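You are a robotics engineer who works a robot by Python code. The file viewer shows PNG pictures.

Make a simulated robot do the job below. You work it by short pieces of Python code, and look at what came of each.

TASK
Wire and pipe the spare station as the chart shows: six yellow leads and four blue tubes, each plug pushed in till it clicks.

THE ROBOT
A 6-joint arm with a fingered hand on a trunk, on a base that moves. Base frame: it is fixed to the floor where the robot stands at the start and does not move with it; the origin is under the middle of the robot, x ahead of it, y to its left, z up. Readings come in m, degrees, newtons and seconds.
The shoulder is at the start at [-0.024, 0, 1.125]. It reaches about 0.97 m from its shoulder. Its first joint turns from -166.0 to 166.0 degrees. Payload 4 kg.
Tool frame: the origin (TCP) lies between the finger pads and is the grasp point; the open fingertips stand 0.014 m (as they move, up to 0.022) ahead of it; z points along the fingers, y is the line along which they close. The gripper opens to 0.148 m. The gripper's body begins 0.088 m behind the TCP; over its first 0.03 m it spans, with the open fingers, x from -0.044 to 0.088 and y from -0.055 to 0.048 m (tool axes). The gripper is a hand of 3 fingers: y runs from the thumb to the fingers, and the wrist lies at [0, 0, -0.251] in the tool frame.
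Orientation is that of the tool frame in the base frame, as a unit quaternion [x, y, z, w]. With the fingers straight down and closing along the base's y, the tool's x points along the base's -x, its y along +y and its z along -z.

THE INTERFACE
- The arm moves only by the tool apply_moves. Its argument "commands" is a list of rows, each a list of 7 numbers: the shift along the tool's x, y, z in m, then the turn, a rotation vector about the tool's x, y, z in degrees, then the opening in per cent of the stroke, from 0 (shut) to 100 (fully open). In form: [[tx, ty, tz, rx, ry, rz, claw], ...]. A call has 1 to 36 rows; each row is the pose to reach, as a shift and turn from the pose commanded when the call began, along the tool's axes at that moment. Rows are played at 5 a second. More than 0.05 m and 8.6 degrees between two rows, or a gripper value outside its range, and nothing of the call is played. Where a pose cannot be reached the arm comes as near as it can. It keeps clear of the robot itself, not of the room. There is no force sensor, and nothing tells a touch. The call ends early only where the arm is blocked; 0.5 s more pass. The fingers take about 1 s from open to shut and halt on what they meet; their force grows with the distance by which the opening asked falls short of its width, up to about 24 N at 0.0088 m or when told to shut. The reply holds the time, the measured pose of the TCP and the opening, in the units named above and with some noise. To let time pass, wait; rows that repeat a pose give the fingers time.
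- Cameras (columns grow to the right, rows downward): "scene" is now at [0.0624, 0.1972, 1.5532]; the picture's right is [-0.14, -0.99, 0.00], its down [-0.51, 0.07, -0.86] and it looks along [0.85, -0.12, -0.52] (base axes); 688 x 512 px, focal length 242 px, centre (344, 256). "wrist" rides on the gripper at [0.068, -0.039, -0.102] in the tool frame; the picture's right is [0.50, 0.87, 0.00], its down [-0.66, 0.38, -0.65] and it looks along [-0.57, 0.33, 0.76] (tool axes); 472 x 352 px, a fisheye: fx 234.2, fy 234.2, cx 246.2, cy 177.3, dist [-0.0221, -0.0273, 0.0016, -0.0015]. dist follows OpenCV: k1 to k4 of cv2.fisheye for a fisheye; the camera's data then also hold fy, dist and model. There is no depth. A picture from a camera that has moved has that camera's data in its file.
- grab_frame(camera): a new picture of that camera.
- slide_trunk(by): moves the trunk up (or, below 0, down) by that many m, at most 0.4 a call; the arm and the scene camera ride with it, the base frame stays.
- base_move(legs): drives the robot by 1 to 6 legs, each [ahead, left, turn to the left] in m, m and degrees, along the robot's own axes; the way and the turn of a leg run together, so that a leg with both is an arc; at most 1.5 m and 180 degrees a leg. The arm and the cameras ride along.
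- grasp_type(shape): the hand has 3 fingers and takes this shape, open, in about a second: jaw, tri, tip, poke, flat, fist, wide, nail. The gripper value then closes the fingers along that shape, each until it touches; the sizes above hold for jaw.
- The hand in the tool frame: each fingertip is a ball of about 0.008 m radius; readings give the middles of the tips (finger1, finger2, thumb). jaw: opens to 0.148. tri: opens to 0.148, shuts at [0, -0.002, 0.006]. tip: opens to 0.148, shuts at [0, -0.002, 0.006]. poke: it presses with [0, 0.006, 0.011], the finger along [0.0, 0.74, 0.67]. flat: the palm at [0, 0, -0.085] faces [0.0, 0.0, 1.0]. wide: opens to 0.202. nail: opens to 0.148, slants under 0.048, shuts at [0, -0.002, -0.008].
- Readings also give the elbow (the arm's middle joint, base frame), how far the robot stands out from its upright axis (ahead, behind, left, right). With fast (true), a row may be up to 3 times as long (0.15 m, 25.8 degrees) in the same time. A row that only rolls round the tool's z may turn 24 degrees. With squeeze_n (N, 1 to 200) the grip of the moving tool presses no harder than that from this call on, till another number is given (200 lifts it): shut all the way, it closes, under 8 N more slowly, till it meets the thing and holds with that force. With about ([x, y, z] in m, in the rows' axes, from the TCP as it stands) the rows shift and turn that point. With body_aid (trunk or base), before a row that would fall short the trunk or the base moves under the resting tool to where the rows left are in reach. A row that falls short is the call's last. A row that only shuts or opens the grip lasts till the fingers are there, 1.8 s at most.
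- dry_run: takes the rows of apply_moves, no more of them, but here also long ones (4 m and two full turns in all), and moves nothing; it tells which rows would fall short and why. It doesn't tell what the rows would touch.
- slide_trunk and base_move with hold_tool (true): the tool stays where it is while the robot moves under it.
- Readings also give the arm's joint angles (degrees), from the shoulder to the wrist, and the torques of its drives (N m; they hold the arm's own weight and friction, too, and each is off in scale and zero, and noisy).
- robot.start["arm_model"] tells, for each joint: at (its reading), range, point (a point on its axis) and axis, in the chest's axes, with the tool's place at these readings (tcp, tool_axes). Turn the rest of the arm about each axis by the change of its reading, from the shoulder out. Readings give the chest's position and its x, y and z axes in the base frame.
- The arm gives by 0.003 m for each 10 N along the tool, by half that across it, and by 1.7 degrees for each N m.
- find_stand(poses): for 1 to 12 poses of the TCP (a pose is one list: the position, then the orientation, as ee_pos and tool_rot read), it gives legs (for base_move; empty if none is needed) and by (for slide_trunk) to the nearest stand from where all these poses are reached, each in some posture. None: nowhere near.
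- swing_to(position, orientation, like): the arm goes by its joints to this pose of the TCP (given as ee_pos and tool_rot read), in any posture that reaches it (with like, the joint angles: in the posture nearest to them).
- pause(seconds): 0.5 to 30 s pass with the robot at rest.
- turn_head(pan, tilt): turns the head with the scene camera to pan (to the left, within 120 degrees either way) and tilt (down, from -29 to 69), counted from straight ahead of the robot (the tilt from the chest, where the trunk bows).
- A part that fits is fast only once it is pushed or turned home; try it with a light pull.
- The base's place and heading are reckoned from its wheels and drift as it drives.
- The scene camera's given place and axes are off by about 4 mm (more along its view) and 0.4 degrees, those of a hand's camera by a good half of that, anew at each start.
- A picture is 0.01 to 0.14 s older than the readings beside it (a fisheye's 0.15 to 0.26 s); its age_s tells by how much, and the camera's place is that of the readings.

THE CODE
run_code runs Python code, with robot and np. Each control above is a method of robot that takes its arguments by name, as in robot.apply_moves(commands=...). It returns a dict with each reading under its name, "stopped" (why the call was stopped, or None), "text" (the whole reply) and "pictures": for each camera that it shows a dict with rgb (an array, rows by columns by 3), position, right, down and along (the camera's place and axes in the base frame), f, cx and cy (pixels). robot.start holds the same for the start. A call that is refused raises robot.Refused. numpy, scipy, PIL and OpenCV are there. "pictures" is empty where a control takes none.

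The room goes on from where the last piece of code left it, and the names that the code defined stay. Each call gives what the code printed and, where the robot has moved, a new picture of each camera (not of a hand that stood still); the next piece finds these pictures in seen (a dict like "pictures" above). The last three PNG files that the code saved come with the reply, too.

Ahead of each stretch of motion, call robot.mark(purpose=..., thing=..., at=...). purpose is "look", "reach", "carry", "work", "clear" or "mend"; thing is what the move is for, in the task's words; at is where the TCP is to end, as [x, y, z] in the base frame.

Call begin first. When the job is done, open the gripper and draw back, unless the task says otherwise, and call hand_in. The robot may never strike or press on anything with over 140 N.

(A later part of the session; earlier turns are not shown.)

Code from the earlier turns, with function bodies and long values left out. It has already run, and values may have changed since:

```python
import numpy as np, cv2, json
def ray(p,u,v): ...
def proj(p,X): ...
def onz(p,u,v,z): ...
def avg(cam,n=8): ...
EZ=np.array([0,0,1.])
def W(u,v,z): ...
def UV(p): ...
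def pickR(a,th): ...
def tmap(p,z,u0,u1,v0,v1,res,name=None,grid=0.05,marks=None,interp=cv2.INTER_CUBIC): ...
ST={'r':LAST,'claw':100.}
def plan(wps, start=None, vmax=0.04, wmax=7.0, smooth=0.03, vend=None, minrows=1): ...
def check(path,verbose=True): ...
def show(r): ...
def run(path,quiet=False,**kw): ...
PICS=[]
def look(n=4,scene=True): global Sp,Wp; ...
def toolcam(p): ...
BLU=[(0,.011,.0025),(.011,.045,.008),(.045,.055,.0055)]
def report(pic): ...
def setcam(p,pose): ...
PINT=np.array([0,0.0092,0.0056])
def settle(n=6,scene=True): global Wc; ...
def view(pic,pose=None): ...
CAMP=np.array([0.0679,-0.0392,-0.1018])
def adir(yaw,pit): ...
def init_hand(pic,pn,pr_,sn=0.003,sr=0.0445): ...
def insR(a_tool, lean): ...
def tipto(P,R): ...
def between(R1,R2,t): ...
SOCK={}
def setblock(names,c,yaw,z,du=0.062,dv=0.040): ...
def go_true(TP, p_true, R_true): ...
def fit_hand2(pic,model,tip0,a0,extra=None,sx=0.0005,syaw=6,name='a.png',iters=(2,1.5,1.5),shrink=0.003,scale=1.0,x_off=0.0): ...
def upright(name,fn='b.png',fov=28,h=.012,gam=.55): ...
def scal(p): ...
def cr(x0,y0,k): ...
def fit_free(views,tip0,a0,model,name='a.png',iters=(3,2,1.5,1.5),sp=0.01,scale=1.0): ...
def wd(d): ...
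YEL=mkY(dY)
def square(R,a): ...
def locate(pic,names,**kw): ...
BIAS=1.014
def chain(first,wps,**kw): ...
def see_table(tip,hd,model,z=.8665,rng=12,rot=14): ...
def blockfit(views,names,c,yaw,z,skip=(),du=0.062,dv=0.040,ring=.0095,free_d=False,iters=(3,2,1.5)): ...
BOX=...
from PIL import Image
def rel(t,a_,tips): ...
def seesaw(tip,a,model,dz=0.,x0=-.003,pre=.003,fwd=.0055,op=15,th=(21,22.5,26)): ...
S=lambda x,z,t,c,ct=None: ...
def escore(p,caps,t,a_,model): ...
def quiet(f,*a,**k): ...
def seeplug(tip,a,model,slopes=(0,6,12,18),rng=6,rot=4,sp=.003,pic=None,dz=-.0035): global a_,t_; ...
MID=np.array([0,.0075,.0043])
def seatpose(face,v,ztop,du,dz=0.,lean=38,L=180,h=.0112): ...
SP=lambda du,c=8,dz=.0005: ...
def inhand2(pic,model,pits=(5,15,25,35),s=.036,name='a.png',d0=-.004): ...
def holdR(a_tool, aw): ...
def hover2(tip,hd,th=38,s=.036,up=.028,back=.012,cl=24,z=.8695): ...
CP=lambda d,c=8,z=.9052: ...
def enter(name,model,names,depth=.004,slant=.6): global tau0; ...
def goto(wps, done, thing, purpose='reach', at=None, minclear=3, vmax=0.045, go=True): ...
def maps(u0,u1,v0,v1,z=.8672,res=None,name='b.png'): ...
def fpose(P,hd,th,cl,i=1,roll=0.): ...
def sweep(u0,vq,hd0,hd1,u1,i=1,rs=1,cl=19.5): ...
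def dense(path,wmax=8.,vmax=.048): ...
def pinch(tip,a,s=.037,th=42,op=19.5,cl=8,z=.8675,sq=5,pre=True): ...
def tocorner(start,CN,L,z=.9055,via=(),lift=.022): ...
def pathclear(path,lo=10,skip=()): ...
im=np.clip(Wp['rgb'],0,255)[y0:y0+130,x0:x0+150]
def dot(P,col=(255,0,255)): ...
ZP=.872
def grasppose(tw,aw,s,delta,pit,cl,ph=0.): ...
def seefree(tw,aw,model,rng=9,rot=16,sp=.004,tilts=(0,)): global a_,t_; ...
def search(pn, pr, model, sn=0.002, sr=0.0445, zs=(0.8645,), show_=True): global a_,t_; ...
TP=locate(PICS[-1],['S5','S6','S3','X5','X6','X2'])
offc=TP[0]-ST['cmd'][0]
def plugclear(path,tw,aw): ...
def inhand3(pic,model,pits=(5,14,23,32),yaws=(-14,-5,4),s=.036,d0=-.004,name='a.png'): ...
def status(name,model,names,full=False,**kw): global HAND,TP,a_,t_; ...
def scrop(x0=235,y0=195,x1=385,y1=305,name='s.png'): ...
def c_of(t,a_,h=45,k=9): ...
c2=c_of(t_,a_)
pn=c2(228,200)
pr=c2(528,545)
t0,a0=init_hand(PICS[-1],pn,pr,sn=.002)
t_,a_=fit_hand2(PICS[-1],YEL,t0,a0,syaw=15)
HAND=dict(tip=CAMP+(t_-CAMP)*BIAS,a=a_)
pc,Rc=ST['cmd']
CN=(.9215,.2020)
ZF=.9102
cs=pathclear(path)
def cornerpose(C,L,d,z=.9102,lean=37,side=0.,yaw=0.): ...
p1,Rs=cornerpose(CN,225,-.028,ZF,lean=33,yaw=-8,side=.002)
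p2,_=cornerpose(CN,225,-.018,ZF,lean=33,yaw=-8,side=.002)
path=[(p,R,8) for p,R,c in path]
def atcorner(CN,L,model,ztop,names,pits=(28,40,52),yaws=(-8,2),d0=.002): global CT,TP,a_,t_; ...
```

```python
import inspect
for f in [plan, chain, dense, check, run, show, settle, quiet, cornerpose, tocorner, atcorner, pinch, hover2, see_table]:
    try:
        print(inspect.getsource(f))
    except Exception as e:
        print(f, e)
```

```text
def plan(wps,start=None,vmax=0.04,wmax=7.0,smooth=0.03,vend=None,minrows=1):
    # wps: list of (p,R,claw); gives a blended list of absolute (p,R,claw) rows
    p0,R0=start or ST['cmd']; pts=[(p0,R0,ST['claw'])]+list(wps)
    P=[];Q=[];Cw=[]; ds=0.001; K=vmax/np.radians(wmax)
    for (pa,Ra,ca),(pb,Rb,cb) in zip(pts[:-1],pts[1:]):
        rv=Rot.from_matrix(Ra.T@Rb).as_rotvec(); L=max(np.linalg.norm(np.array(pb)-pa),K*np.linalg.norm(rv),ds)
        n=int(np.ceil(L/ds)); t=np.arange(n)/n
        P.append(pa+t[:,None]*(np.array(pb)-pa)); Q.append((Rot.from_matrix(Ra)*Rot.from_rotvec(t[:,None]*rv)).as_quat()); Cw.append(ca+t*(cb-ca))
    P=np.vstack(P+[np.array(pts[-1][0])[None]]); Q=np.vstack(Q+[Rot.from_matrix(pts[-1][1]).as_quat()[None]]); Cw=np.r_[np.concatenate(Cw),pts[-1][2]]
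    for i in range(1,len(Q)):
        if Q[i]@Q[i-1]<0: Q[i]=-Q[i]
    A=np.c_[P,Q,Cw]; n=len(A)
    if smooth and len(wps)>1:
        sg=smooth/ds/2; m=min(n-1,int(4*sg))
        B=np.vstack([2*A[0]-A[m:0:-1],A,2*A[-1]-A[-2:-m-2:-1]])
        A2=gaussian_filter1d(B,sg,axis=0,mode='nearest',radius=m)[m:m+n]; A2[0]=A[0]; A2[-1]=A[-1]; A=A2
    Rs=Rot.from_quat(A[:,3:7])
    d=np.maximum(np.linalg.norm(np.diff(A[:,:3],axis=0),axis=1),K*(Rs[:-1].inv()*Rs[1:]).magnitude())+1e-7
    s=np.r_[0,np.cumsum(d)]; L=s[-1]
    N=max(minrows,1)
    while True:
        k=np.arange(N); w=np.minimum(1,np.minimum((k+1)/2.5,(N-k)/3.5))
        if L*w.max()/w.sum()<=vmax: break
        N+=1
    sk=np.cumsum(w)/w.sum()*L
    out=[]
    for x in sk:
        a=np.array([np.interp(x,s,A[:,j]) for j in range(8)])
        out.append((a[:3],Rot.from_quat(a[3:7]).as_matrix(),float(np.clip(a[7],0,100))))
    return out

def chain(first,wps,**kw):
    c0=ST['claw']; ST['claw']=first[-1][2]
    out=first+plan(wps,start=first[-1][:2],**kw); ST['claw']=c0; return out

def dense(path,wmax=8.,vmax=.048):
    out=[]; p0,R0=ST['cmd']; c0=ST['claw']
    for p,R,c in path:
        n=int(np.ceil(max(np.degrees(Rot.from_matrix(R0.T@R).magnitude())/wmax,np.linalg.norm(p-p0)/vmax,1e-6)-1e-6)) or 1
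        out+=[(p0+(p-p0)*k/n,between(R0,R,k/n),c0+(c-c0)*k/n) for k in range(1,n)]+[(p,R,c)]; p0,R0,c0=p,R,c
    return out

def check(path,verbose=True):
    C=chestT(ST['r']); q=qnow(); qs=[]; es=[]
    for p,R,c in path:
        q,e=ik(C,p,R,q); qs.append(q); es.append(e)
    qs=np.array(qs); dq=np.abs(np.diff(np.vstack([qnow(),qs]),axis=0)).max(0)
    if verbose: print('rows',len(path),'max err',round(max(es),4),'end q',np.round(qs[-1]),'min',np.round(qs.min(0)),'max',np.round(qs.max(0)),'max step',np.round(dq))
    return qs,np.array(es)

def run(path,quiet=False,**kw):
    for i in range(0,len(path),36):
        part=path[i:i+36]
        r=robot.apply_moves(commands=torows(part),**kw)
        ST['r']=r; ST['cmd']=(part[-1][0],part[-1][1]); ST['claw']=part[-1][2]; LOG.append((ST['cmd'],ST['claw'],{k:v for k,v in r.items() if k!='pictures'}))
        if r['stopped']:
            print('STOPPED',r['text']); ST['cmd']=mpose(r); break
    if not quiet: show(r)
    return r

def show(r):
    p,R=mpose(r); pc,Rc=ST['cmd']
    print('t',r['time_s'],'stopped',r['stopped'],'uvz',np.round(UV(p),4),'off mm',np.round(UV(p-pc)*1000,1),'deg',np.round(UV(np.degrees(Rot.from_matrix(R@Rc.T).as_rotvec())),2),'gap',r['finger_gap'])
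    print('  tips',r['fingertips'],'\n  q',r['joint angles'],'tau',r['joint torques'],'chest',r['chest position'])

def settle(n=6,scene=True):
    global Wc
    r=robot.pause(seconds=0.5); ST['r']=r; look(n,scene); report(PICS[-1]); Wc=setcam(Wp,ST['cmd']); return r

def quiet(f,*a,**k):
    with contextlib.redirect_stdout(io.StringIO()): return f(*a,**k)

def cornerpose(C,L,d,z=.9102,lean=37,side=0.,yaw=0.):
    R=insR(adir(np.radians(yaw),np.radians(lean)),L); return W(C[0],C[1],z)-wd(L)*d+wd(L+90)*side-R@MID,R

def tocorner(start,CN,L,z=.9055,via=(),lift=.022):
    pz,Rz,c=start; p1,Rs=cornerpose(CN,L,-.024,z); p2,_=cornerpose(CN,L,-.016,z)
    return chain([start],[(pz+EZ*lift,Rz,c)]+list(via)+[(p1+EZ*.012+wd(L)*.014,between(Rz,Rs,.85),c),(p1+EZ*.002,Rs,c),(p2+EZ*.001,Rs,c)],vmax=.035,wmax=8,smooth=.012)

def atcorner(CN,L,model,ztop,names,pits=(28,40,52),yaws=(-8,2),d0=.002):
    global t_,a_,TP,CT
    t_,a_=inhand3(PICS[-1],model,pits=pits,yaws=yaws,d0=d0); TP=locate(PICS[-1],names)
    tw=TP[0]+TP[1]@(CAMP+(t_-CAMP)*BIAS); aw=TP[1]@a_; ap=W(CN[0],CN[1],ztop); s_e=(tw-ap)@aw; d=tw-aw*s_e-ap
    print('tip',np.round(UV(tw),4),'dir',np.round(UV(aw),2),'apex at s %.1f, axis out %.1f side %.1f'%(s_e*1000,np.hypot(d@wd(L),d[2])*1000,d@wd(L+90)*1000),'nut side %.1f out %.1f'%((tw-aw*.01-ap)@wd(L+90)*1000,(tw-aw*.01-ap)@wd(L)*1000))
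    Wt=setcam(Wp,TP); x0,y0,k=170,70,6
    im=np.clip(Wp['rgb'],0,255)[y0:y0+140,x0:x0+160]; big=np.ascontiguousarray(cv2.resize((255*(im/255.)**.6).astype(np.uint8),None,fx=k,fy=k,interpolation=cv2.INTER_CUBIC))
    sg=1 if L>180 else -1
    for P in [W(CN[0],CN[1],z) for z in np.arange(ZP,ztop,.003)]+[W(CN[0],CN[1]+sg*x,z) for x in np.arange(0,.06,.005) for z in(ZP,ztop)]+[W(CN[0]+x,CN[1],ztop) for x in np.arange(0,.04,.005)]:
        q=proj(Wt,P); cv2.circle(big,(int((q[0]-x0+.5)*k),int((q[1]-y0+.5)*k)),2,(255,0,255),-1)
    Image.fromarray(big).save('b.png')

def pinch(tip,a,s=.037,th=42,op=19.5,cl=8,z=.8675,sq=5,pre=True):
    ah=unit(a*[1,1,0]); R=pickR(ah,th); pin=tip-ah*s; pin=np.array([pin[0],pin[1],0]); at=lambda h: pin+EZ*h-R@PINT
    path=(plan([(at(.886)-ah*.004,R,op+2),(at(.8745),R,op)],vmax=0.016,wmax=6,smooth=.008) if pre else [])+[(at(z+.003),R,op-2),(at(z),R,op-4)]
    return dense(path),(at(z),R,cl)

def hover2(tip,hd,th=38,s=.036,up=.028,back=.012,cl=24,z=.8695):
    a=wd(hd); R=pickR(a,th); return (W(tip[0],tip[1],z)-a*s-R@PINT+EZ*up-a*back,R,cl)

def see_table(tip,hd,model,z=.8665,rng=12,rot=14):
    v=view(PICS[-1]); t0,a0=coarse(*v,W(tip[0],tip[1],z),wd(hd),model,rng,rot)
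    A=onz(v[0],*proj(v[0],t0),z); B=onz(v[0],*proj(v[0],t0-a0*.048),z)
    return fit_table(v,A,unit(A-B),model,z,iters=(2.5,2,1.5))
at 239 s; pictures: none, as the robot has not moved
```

```python
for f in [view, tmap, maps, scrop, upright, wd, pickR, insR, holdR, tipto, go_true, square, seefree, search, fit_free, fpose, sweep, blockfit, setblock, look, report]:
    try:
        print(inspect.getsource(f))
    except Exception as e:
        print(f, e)
print(YEL); print(BLU); print(MID, PINT, CAMP, BIAS, HAND, offc)
print({k:np.round(UV(v),4) for k,v in SOCK.items()})
print(BOX)
im=np.clip(Sp['rgb'],0,255).astype(np.uint8); Image.fromarray(cv2.resize(im,None,fx=2,fy=2,interpolation=cv2.INTER_CUBIC)).save('a.png')
im=np.clip(Wp['rgb'],0,255).astype(np.uint8); Image.fromarray(cv2.resize(im,None,fx=2.5,fy=2.5,interpolation=cv2.INTER_CUBIC)).save('b.png')
```

```text
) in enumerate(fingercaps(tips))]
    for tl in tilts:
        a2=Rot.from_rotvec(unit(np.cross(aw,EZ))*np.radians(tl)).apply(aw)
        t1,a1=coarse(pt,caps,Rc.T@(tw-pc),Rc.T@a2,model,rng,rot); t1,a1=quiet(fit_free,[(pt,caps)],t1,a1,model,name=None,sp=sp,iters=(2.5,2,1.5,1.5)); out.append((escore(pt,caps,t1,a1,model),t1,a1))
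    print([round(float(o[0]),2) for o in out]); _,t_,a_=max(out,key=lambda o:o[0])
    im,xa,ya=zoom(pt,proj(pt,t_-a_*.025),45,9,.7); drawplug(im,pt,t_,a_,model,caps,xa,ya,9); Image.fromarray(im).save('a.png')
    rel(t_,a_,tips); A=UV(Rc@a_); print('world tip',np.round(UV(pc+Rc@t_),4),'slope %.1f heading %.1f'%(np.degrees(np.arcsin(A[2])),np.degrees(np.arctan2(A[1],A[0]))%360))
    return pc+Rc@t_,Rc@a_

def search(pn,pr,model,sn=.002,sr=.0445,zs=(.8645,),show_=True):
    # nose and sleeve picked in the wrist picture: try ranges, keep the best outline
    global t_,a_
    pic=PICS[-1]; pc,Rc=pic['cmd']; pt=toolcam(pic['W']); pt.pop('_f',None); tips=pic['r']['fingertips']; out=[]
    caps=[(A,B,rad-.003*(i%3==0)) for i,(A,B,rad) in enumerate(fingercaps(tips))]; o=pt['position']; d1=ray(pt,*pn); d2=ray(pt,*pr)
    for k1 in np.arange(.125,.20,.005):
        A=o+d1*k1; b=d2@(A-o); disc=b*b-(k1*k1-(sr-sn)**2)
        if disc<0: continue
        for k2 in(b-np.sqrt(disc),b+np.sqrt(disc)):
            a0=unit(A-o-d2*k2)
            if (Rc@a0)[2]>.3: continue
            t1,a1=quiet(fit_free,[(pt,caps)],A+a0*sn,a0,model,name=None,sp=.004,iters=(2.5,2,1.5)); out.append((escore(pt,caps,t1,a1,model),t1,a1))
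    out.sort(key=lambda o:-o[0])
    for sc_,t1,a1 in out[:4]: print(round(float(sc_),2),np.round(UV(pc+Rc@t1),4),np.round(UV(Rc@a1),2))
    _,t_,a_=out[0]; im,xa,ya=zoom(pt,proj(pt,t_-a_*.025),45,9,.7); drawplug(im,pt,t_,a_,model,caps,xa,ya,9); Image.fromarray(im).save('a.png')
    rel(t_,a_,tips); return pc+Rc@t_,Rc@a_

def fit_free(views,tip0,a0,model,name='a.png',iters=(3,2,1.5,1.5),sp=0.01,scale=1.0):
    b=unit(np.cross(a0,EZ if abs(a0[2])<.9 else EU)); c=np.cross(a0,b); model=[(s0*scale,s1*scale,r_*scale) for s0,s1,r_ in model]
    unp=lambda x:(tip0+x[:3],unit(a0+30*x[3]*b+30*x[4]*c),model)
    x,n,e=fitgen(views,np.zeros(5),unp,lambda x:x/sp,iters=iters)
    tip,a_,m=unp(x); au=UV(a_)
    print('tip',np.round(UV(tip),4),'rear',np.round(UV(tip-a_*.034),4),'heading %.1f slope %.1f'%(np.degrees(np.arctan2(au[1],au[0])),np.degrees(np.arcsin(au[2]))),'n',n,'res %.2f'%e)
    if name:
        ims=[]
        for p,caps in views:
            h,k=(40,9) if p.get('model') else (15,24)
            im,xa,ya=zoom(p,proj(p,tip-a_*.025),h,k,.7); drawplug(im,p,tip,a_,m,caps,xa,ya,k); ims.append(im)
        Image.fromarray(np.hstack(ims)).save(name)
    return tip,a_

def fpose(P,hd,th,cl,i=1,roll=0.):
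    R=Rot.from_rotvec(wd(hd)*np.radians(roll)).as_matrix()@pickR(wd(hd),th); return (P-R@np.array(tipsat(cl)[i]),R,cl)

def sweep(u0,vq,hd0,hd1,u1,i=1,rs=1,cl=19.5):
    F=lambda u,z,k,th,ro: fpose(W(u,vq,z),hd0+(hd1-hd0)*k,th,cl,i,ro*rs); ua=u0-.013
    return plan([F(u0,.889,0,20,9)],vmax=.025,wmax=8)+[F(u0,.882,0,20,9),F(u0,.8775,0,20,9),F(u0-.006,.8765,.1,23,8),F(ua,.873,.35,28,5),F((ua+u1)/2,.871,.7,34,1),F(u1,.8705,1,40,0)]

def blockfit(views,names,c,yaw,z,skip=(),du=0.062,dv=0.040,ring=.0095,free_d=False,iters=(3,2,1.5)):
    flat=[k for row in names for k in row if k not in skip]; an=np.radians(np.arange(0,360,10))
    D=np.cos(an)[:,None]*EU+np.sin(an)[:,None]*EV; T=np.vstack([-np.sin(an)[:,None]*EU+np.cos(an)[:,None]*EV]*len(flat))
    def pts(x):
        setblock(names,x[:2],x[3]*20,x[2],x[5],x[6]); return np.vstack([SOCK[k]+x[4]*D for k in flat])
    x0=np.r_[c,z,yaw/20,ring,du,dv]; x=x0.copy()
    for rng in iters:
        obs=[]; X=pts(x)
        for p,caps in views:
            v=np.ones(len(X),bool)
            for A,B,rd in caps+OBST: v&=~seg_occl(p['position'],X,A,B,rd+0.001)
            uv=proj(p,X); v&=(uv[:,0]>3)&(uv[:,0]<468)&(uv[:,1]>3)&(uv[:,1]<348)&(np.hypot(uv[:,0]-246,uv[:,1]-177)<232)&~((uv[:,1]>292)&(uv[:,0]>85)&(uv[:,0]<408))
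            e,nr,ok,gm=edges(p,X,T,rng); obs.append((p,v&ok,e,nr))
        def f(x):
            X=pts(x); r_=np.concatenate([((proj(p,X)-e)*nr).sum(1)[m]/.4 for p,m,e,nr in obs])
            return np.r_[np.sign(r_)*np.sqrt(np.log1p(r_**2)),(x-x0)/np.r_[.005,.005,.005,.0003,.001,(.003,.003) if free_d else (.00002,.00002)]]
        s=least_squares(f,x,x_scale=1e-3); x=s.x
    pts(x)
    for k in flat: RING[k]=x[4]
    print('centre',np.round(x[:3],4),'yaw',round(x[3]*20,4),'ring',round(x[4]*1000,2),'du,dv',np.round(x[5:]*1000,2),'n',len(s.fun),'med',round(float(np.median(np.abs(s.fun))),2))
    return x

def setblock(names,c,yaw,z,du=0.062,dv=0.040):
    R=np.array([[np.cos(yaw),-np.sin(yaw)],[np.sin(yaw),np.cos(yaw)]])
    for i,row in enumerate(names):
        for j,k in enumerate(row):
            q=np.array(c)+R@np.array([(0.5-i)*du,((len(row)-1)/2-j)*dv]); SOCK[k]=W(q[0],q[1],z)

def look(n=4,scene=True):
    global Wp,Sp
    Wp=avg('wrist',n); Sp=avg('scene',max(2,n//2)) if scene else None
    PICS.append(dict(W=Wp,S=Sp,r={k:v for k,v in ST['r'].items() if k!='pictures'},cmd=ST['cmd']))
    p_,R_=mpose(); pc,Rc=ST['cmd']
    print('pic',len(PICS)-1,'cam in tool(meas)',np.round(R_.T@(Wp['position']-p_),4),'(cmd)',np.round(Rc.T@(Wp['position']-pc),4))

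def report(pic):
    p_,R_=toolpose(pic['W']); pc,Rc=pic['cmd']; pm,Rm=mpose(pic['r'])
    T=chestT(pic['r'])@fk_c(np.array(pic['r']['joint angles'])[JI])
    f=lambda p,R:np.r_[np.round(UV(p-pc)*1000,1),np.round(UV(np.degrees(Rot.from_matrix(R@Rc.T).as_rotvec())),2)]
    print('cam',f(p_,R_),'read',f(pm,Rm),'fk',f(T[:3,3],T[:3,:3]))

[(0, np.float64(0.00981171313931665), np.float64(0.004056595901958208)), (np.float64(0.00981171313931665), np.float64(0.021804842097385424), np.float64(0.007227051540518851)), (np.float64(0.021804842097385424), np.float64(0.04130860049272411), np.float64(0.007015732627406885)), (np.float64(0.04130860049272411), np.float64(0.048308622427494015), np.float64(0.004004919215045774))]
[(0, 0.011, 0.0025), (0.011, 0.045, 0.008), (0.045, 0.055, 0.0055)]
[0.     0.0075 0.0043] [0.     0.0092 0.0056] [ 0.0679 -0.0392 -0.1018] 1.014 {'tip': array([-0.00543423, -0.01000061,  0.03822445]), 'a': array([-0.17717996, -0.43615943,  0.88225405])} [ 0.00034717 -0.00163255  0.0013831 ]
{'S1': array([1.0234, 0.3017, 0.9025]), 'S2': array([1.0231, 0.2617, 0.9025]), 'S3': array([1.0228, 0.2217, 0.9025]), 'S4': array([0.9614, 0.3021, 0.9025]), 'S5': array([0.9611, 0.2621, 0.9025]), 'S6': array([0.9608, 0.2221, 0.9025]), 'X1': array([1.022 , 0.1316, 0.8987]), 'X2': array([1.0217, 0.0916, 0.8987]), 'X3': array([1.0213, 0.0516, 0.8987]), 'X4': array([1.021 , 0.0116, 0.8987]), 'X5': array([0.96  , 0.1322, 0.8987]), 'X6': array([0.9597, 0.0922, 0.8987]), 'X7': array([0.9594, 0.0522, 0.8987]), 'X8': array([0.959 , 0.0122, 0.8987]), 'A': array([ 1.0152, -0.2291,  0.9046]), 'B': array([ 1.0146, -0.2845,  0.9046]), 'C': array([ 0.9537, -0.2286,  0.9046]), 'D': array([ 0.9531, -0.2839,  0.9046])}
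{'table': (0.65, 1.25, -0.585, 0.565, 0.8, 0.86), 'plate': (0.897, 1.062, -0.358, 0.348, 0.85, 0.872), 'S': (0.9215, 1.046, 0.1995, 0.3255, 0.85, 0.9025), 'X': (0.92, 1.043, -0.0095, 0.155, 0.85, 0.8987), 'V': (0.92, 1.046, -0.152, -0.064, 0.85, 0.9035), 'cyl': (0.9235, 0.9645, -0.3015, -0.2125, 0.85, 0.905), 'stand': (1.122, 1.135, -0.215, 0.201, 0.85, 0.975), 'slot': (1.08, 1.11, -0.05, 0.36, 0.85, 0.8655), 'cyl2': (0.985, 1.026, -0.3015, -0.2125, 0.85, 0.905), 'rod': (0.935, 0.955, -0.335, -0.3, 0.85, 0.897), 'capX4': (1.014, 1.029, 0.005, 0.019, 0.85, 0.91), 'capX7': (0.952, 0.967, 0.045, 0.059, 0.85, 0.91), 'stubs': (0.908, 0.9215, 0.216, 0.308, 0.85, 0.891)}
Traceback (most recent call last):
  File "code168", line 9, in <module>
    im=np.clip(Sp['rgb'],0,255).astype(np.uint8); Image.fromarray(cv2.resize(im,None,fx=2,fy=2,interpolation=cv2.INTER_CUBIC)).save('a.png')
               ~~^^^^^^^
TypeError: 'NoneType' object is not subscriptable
at 239 s; pictures: none, as the robot has not moved
```

```python
look(4,True); Wc=setcam(Wp,ST['cmd'])
im=np.clip(Sp['rgb'],0,255).astype(np.uint8); Image.fromarray(cv2.resize(im[130:400,120:520],None,fx=3.5,fy=3.5,interpolation=cv2.INTER_CUBIC)).save('a.png')
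im=np.clip(Wp['rgb'],0,255).astype(np.uint8); Image.fromarray(cv2.resize(im,None,fx=2.5,fy=2.5,interpolation=cv2.INTER_CUBIC)).save('b.png')
show(ST['r'])
```

```text
pic 80 cam in tool(meas) [ 0.0686 -0.0385 -0.1013] (cmd) [ 0.0699 -0.0372 -0.1021]
t 239.5 stopped None uvz [0.9042 0.1826 0.9129] off mm [-0.4  1.3  1.7] deg [ 0.01 -0.07  0.04] gap 0.0128
  tips [[0.0143, 0.0068, 0.0061], [-0.0128, 0.005, 0.0059], [0.0, -0.0108, 0.0041]] 
  q [-7.3, 31.2, 0.0, 109.4, 68.8, 28.5, -102.2] tau [-0.7, -21.01, -0.18, -7.02, 0.25, 0.43, 0.08] chest [0.3139, 0.1155, 1.1289]
at 239 s; pictures: a.png, b.png
```

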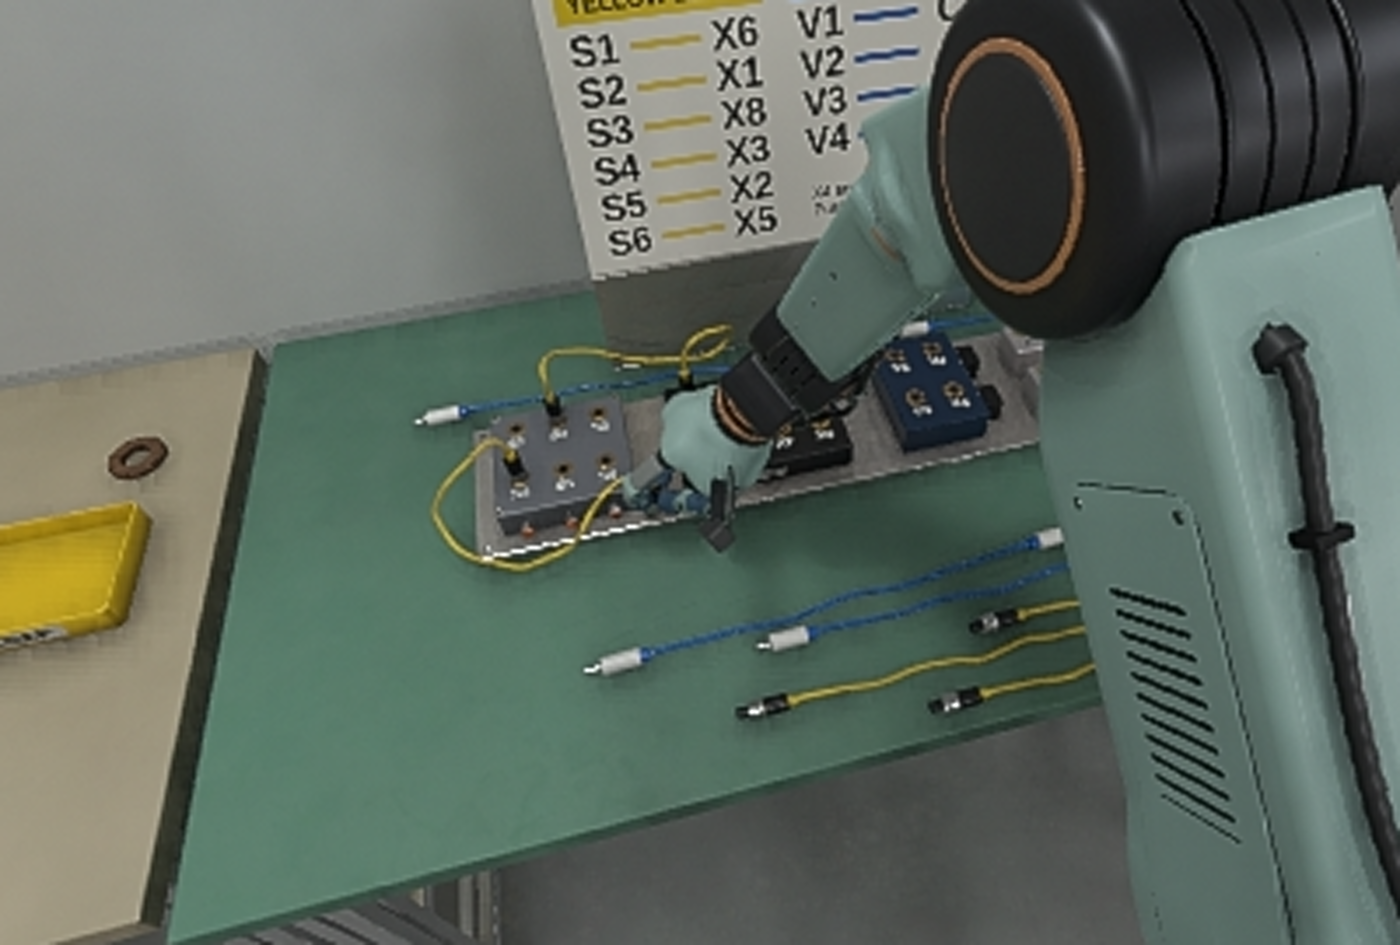

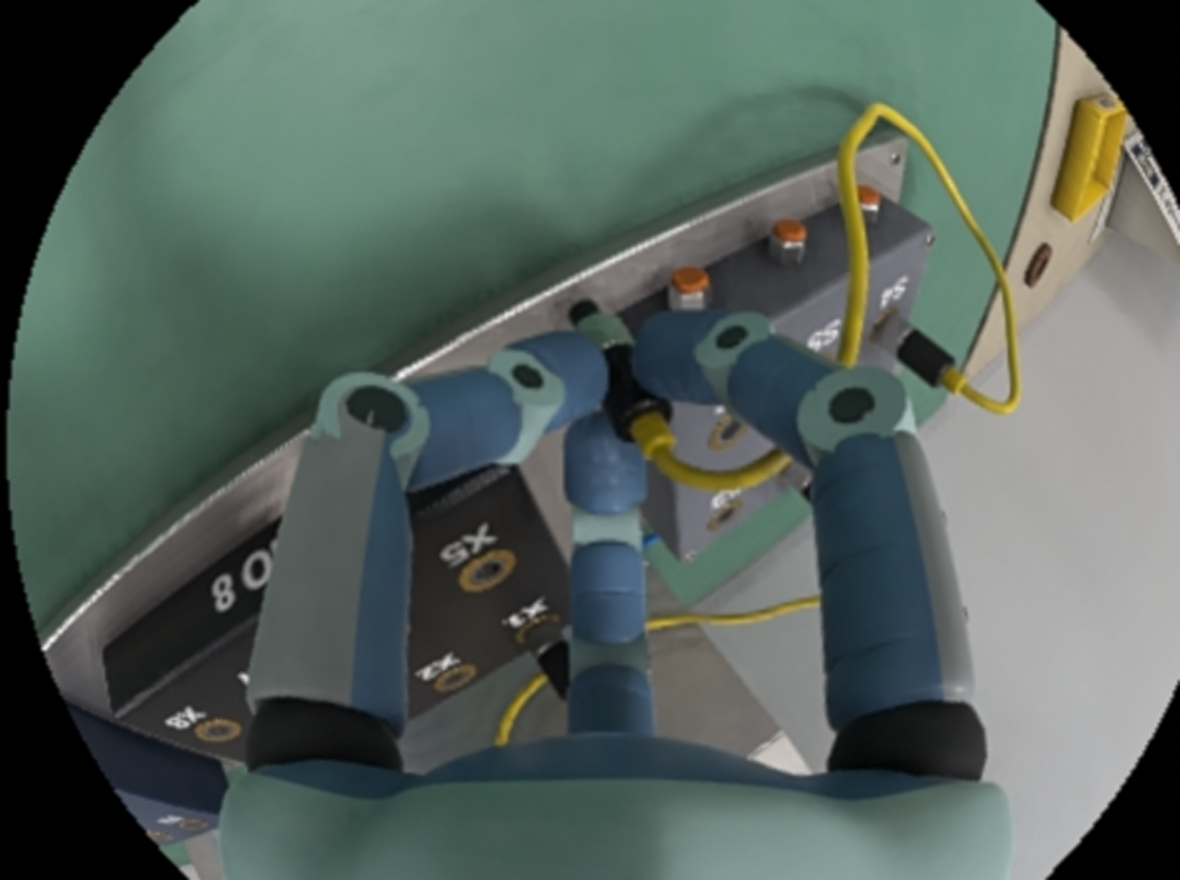

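```python
CN=(.9215,.2020)
cp=lambda d,z=.9092,lean=38,side=.001,yaw=0.: (*cornerpose(CN,225,d,z,lean,side,yaw),8)
pa=dense([cp(-.013,.9102,35.5,.0015,-4),cp(-.009),cp(-.006)])
pb=[cp(-.0035),cp(-.0012),cp(.0008)]
qs,es=check(pa+pb); print(pathclear(pa+pb))
robot.mark(purpose="work",thing="seat the plug of lead S4-X3 in the fingers",at=[float(x) for x in pb[-1][0]])
run(pa,quiet=True,squeeze_n=5); run(pb,quiet=True,squeeze_n=2); settle(4,False); show(ST['r'])
atcorner(CN,225,YEL,.9025,['S4','S5','S6','X5','X2','S3'],pits=(28,38,48),yaws=(-6,3),d0=-.003)
```

```text
rows 6 max err 0.0 end q [ -11.   31.  115.  106.   20. -136.] min [ -11.   30.  113.   85.   20. -138.] max [  -9.   31.  117.  107.   23. -117.] max step [ 2.  1.  4. 23.  5. 21.]
[(10.1, 'S', 'f1'), (7.8, 'S', 'f1'), (6.0, 'S', 'f1'), (4.5, 'S', 'f1'), (3.3, 'S', 'f1'), (2.2, 'S', 'f1')]
pic 81 cam in tool(meas) [ 0.0668 -0.039  -0.1019] (cmd) [ 0.0687 -0.0417 -0.1064]
cam [-4.   -3.2   1.7  -0.47  0.08  0.05] read [-4.8  -2.5   1.7  -0.41 -0.01  0.02] fk [-5.1  -4.7   1.3  -0.53 -0.04  0.  ]
t 242.1 stopped None uvz [0.912  0.1933 0.9097] off mm [-4.8 -2.5  1.7] deg [-0.41 -0.01  0.02] gap 0.0147
  tips [[0.0137, 0.0058, 0.0062], [-0.013, 0.0044, 0.0052], [-0.0004, -0.0154, 0.0054]] 
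  q [-11.2, 30.1, 0.0, 115.5, 105.9, 19.2, -136.0] tau [-7.06, -20.3, -0.04, -12.18, 0.47, 3.35, 0.13] chest [0.3125, 0.1124, 1.1284]
[5.71, 5.7, 5.68, 5.68, 4.65]
in hand: tip [  1.2 -21.   33.1] yaw,pitch [ 1.9 38.1] pinch s 37.7 side -0.7 delta -3.6 n 94 res 0.25
pnp: true-cmd mm [-3.64 -6.95  1.95] deg [-0.02 -0.06  0.13] dr -0.08 {'S4': (27, 0.46), 'S5': (2, 0.85), 'S6': (4, 0.17), 'X5': (31, 0.18), 'X2': (14, 0.16), 'S3': (33, 0.32)}
tip [0.9166 0.1927 0.8696] dir [-0.02  0.02 -1.  ] apex at s 32.8, axis out 10.0 side 4.2 nut side 3.5 out 10.0
at 242 s; pictures: scene, wrist, a.png, b.png
```

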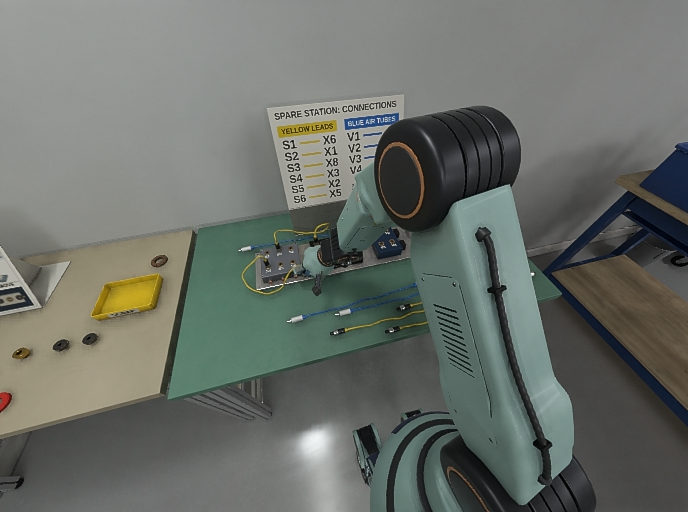

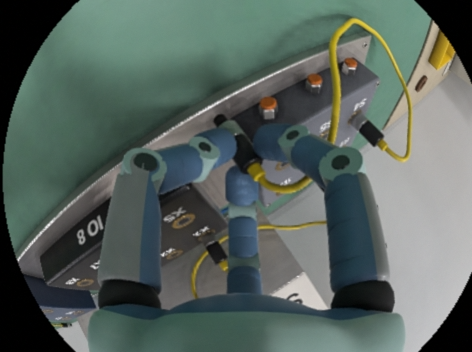

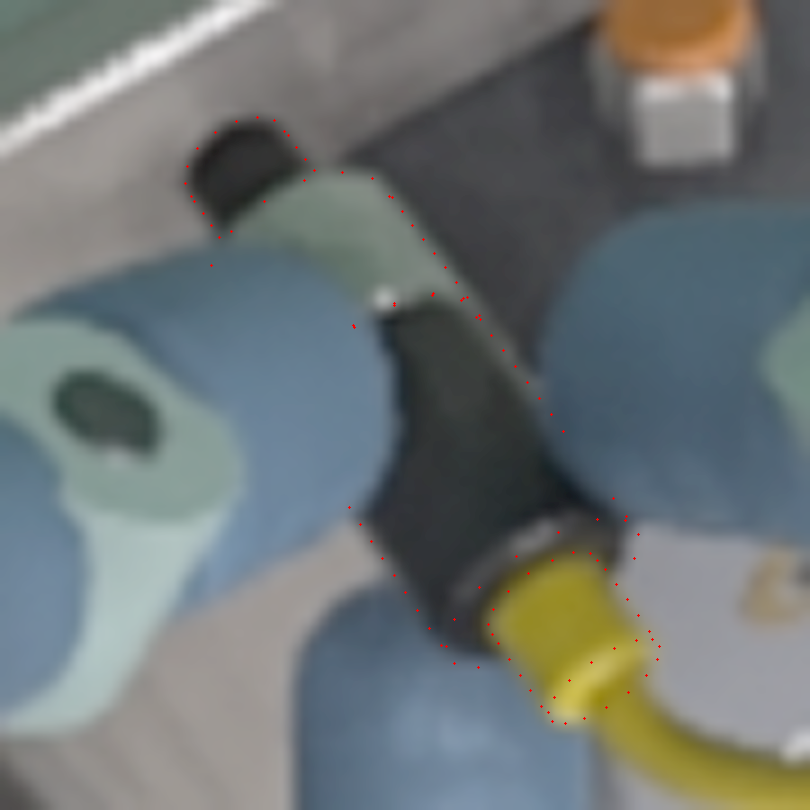

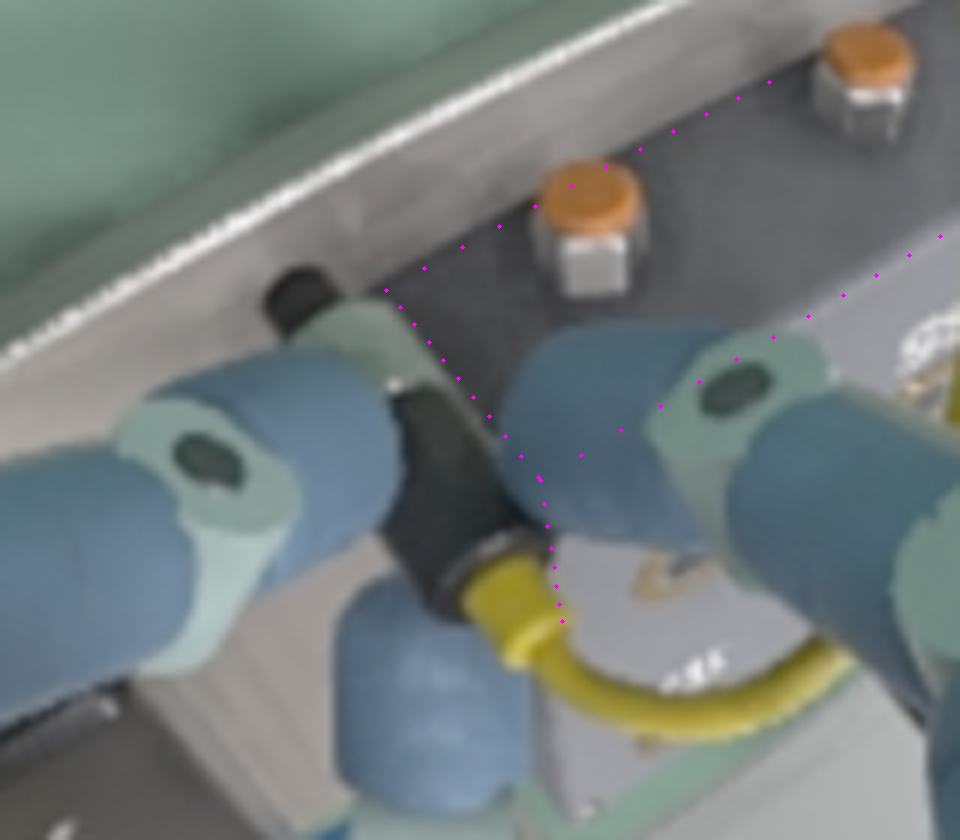

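```python
HAND=dict(tip=CAMP+(t_-CAMP)*1.0,a=adir(0,np.radians(34)))
HAND['tip']=MID+HAND['a']*.0365+np.array([0,HAND['a'][2],-HAND['a'][1]])*-.0036
p0,R0=ST['cmd']; Rx=insR(HAND['a'],210); Rm=between(R0,Rx,.5)
first=[(p0+wd(225)*.002,R0,5),(p0+wd(225)*.006,R0,5)]
ph=tipto(SOCK['X3']+EZ*.012,Rx)-offc
wps=[(W(.875,.178,.945),R0,5),(W(.845,.175,1.03),R0,5),(W(.88,.14,1.13),Rm,5),(W(.97,.075,1.09),Rx,5),(ph+EZ*.04,Rx,5),(ph,Rx,5)]
path=chain(first,wps,vmax=.04,wmax=7); qs,es=check(path); print(min(pathclear(path)[3:]),pathclear(path)[-1])
print([round(float(np.linalg.norm(p-SOCK['S4']-EZ*.04)),2) for p,R,c in path])
assert es.max()<.002
robot.mark(purpose="carry",thing="second plug of lead S4-X3",at=[float(x) for x in ph])
n1=next(i for i,(p,R,c) in enumerate(path) if p[2]>1.06)
run(path,quiet=True,squeeze_n=15); settle(4,True); show(ST['r'])
names=['X2','X3','X5','X6','X8']
status('X3',YEL,names,full=True,pits=(22,32,42)); upright('X3'); scrop(name='c.png')
```

```text
rows 18 max err 0.0 end q [  2.  33.  97.  55.  21. -80.] min [ -11.    2.   96.   33.   19. -136.] max [  2.  33. 126. 106.  30. -55.] max step [ 2.  6.  5. 16.  4. 18.]
(24.3, 'X', 'f2') (24.3, 'X', 'f2')
[0.12, 0.13, 0.13, 0.14, 0.16, 0.18, 0.2, 0.22, 0.24, 0.26, 0.26, 0.27, 0.27, 0.26, 0.26, 0.26, 0.26, 0.26]
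pic 82 cam in tool(meas) [ 0.0684 -0.0377 -0.1028] (cmd) [ 0.0676 -0.0382 -0.1032]
cam [ 0.3   0.5   1.8   0.03 -0.05  0.33] read [ 0.1  -0.    0.3   0.16 -0.17  0.39] fk [-0.1   0.2   1.3   0.01 -0.13  0.27]
t 246.5 stopped None uvz [1.0173 0.0508 0.9455] off mm [ 0.1 -0.   0.3] deg [ 0.16 -0.17  0.39] gap 0.0078
  tips [[0.0097, 0.0061, 0.0059], [-0.0096, 0.0049, 0.0058], [0.0002, -0.0117, 0.0064]] 
  q [2.0, 33.0, 0.0, 97.3, 56.3, 21.4, -82.0] tau [-0.13, -22.81, -0.13, -8.76, 0.19, -0.08, 0.08] chest [0.3135, 0.1148, 1.1294]
pnp: true-cmd mm [-0.24 -2.13  0.89] deg [ 0.32 -0.17  0.41] dr -0.17 {'X2': (36, 0.17), 'X3': (36, 0.17), 'X6': (22, 0.08), 'X8': (36, 0.08)}
[3.01, 2.91, 2.84, 2.8, 2.74]
in hand: tip [ -9.6 -27.1  34.1] yaw,pitch [-13.   47.9] pinch s 44.2 side 0.3 delta -0.9 n 29 res 0.24
tip-socket mm [ -0.68 -13.07   2.38] dir [-0.084 -0.307 -0.948]
at 246 s; pictures: scene, wrist, a.png, b.png, c.png
```

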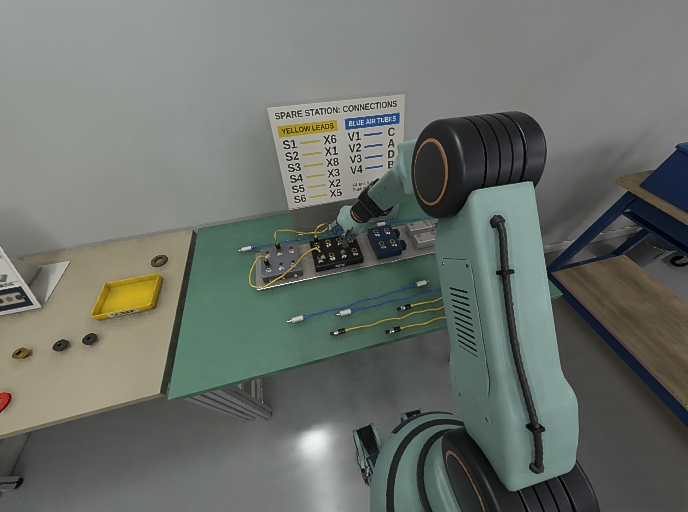

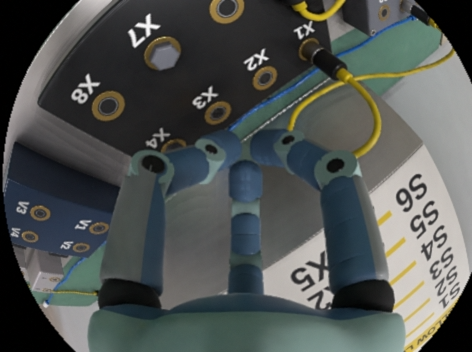

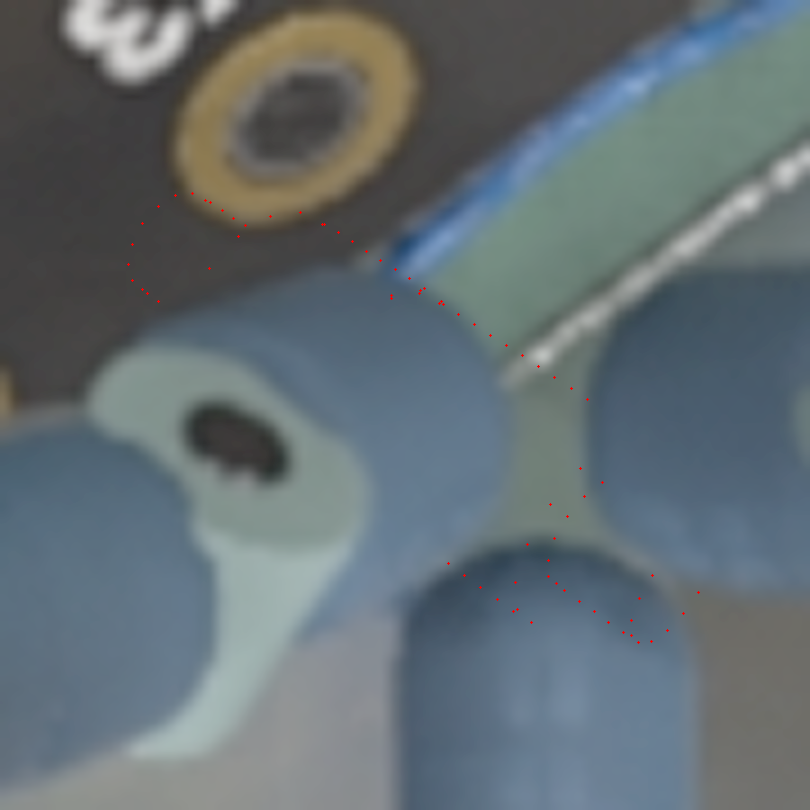

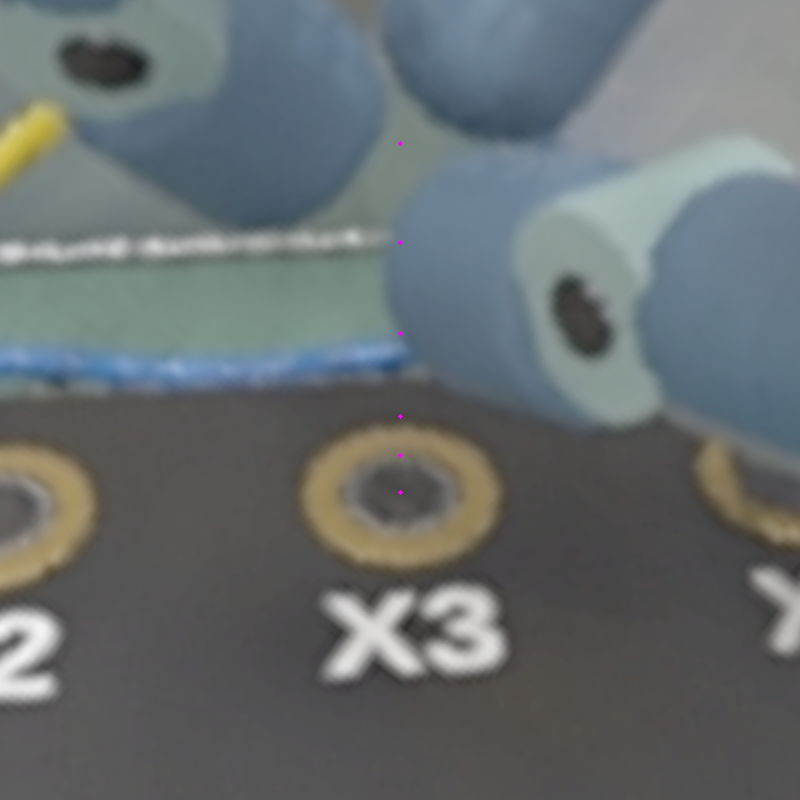

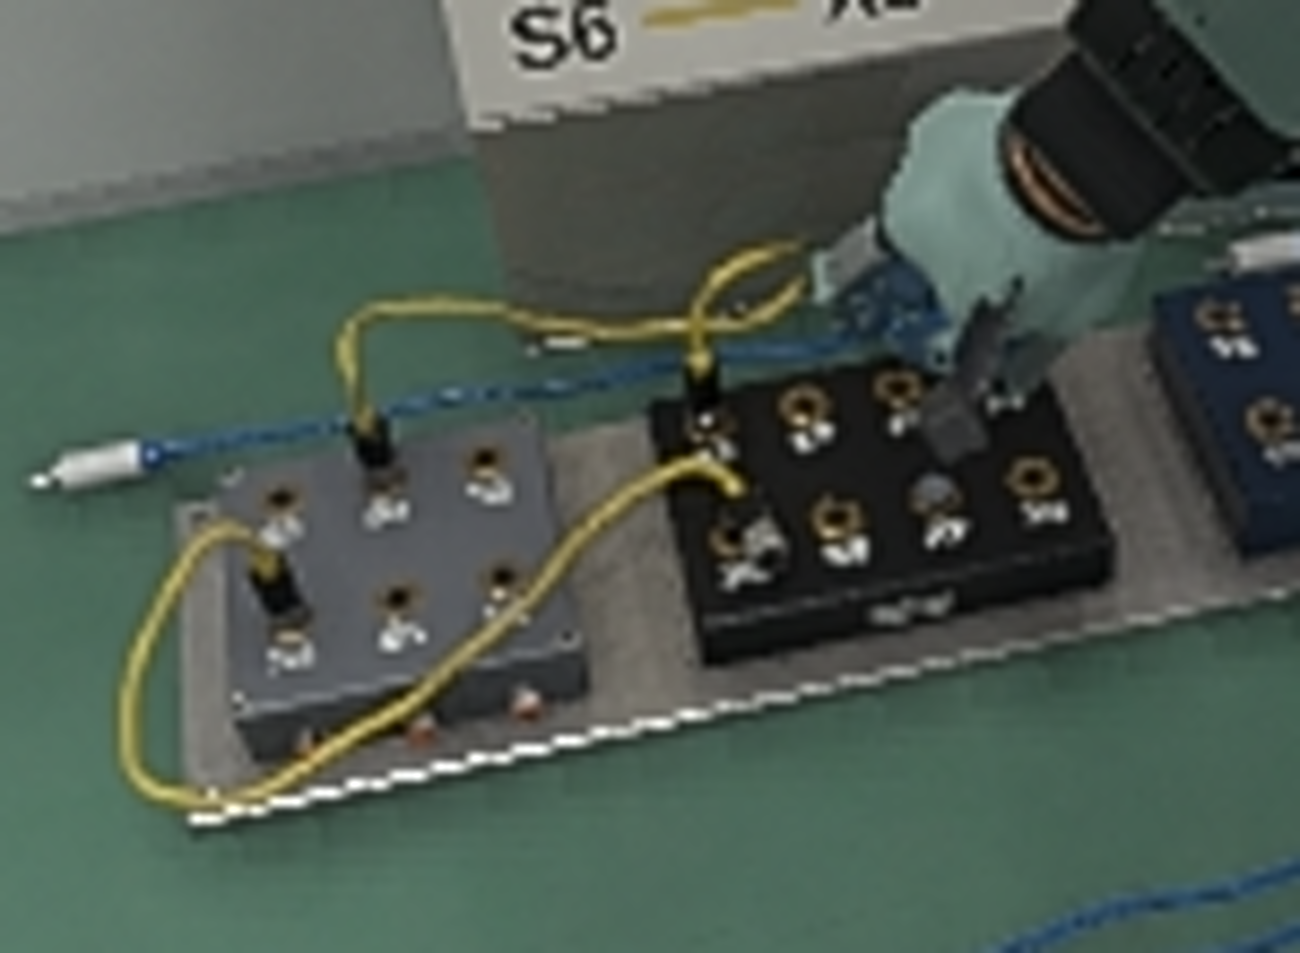

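```python
im=np.clip(Wp['rgb'],0,255).astype(np.uint8)[0:110,200:400]; Image.fromarray(cv2.resize((255*(im/255.)**.6).astype(np.uint8),None,fx=6,fy=6,interpolation=cv2.INTER_CUBIC)).save('a.png')
S8=avg('scene',10); im=np.clip(S8['rgb'],0,255)[232:277,295:350]; Image.fromarray(cv2.resize((255*(im/255.)**.6).astype(np.uint8),None,fx=20,fy=20,interpolation=cv2.INTER_CUBIC)).save('b.png')
```

```text
at 246 s; pictures: a.png, b.png
```

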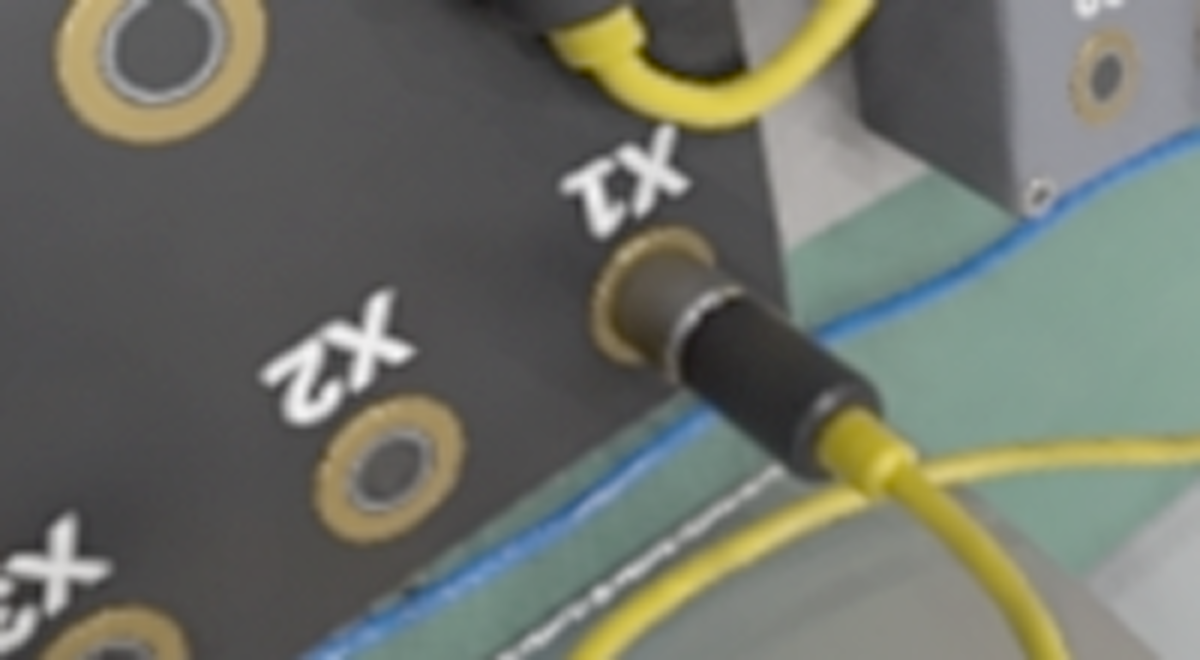

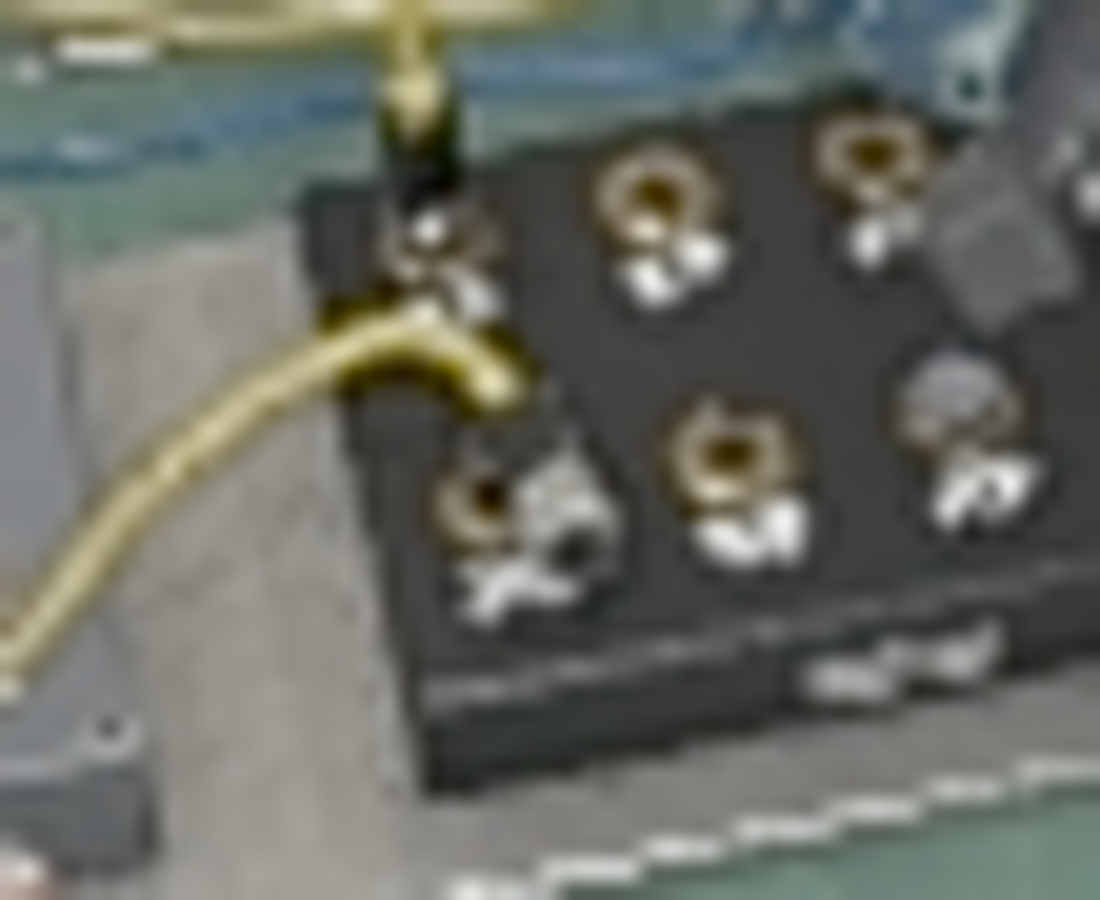

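```python
Sc=scal(S8); Wt=setcam(Wp,TP)
def tri2(c1,u1,c2,u2):
    o1,o2=np.array(c1['position']),np.array(c2['position']); d1,d2=ray(c1,*u1),ray(c2,*u2)
    k=np.linalg.lstsq(np.c_[d1,-d2],o2-o1,rcond=None)[0]; A,B=o1+k[0]*d1,o2+k[1]*d2; return A,np.linalg.norm(A-B)
for k in ['X2','X3','X6','X5']: print(k,(proj(Sc,SOCK[k])-[295,232]+.5)*20)
sl,e=tri2(Wt,(299.5,6.2),Sc,(319.0,250.5)); print(np.round(UV(sl),4),e)
for z in (.902,.904,.906): print(np.round(UV(onz(Sc,323.7,260.0,z)),4), np.linalg.norm(onz(Sc,323.7,260.0,z)-sl))
for pw,ps in[((318,18),(315.5,248.0)),((338,3),(311,250))]:
    A,e=tri2(Wt,pw,Sc,ps); print(np.round(UV(A),4),e)
print(robot.start['arm_model'])
```

```text
X2 [655.78791364 197.16228825]
X3 [874.23842    156.04056076]
X6 [732.6229991  454.43588001]
X5 [500.96380437 500.21214893]
[0.9788 0.1292 0.9057] 0.00144700873088782
[0.9389 0.1222 0.902 ] 0.040761155158080035
[0.9372 0.1224 0.904 ] 0.0421838073554543
[0.9356 0.1226 0.906 ] 0.04371248518705378
[0.9924 0.1389 0.9078] 0.0006387621315466915
[0.9856 0.1555 0.911 ] 0.00020567249381422733
{'at': [-2.55, -5.92, 0.0, 117.19, -0.39, 61.12, -87.29], 'range': [[-164.0, 164.0], [-84.0, 118.0], [0.0, 0.0], [2.0, 147.0], [-164.0, 164.0], [-115.0, 115.0], [-172.0, 172.0]], 'point': [[0.03, 0.0, -0.1675], [0.03, 0.0, 0.0], [0.0184, -0.0005, 0.1117], [0.0292, 0.0, 0.3763], [0.146, 0.0052, 0.3716], [0.3647, 0.0149, 0.2864], [0.374, 0.0149, 0.217]], 'axis': [[0.0, 0.0, -1.0], [-0.0445, 0.999, 0.0], [0.0, 0.0, 0.0], [-0.0445, 0.999, 0.0], [0.9309, 0.0415, -0.3628], [-0.047, 0.9989, -0.0063], [0.1325, 0.0, -0.9912]], 'slides': [False, False, False, False, False, False, False], 'tcp': [0.3979, 0.0149, 0.0379], 'tool_axes': [[-0.9912, -0.0001, -0.1325], [-0.0001, 1.0, 0.0], [0.1325, 0.0, -0.9912]]}
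at 246 s; pictures: none, as the robot has not moved
```

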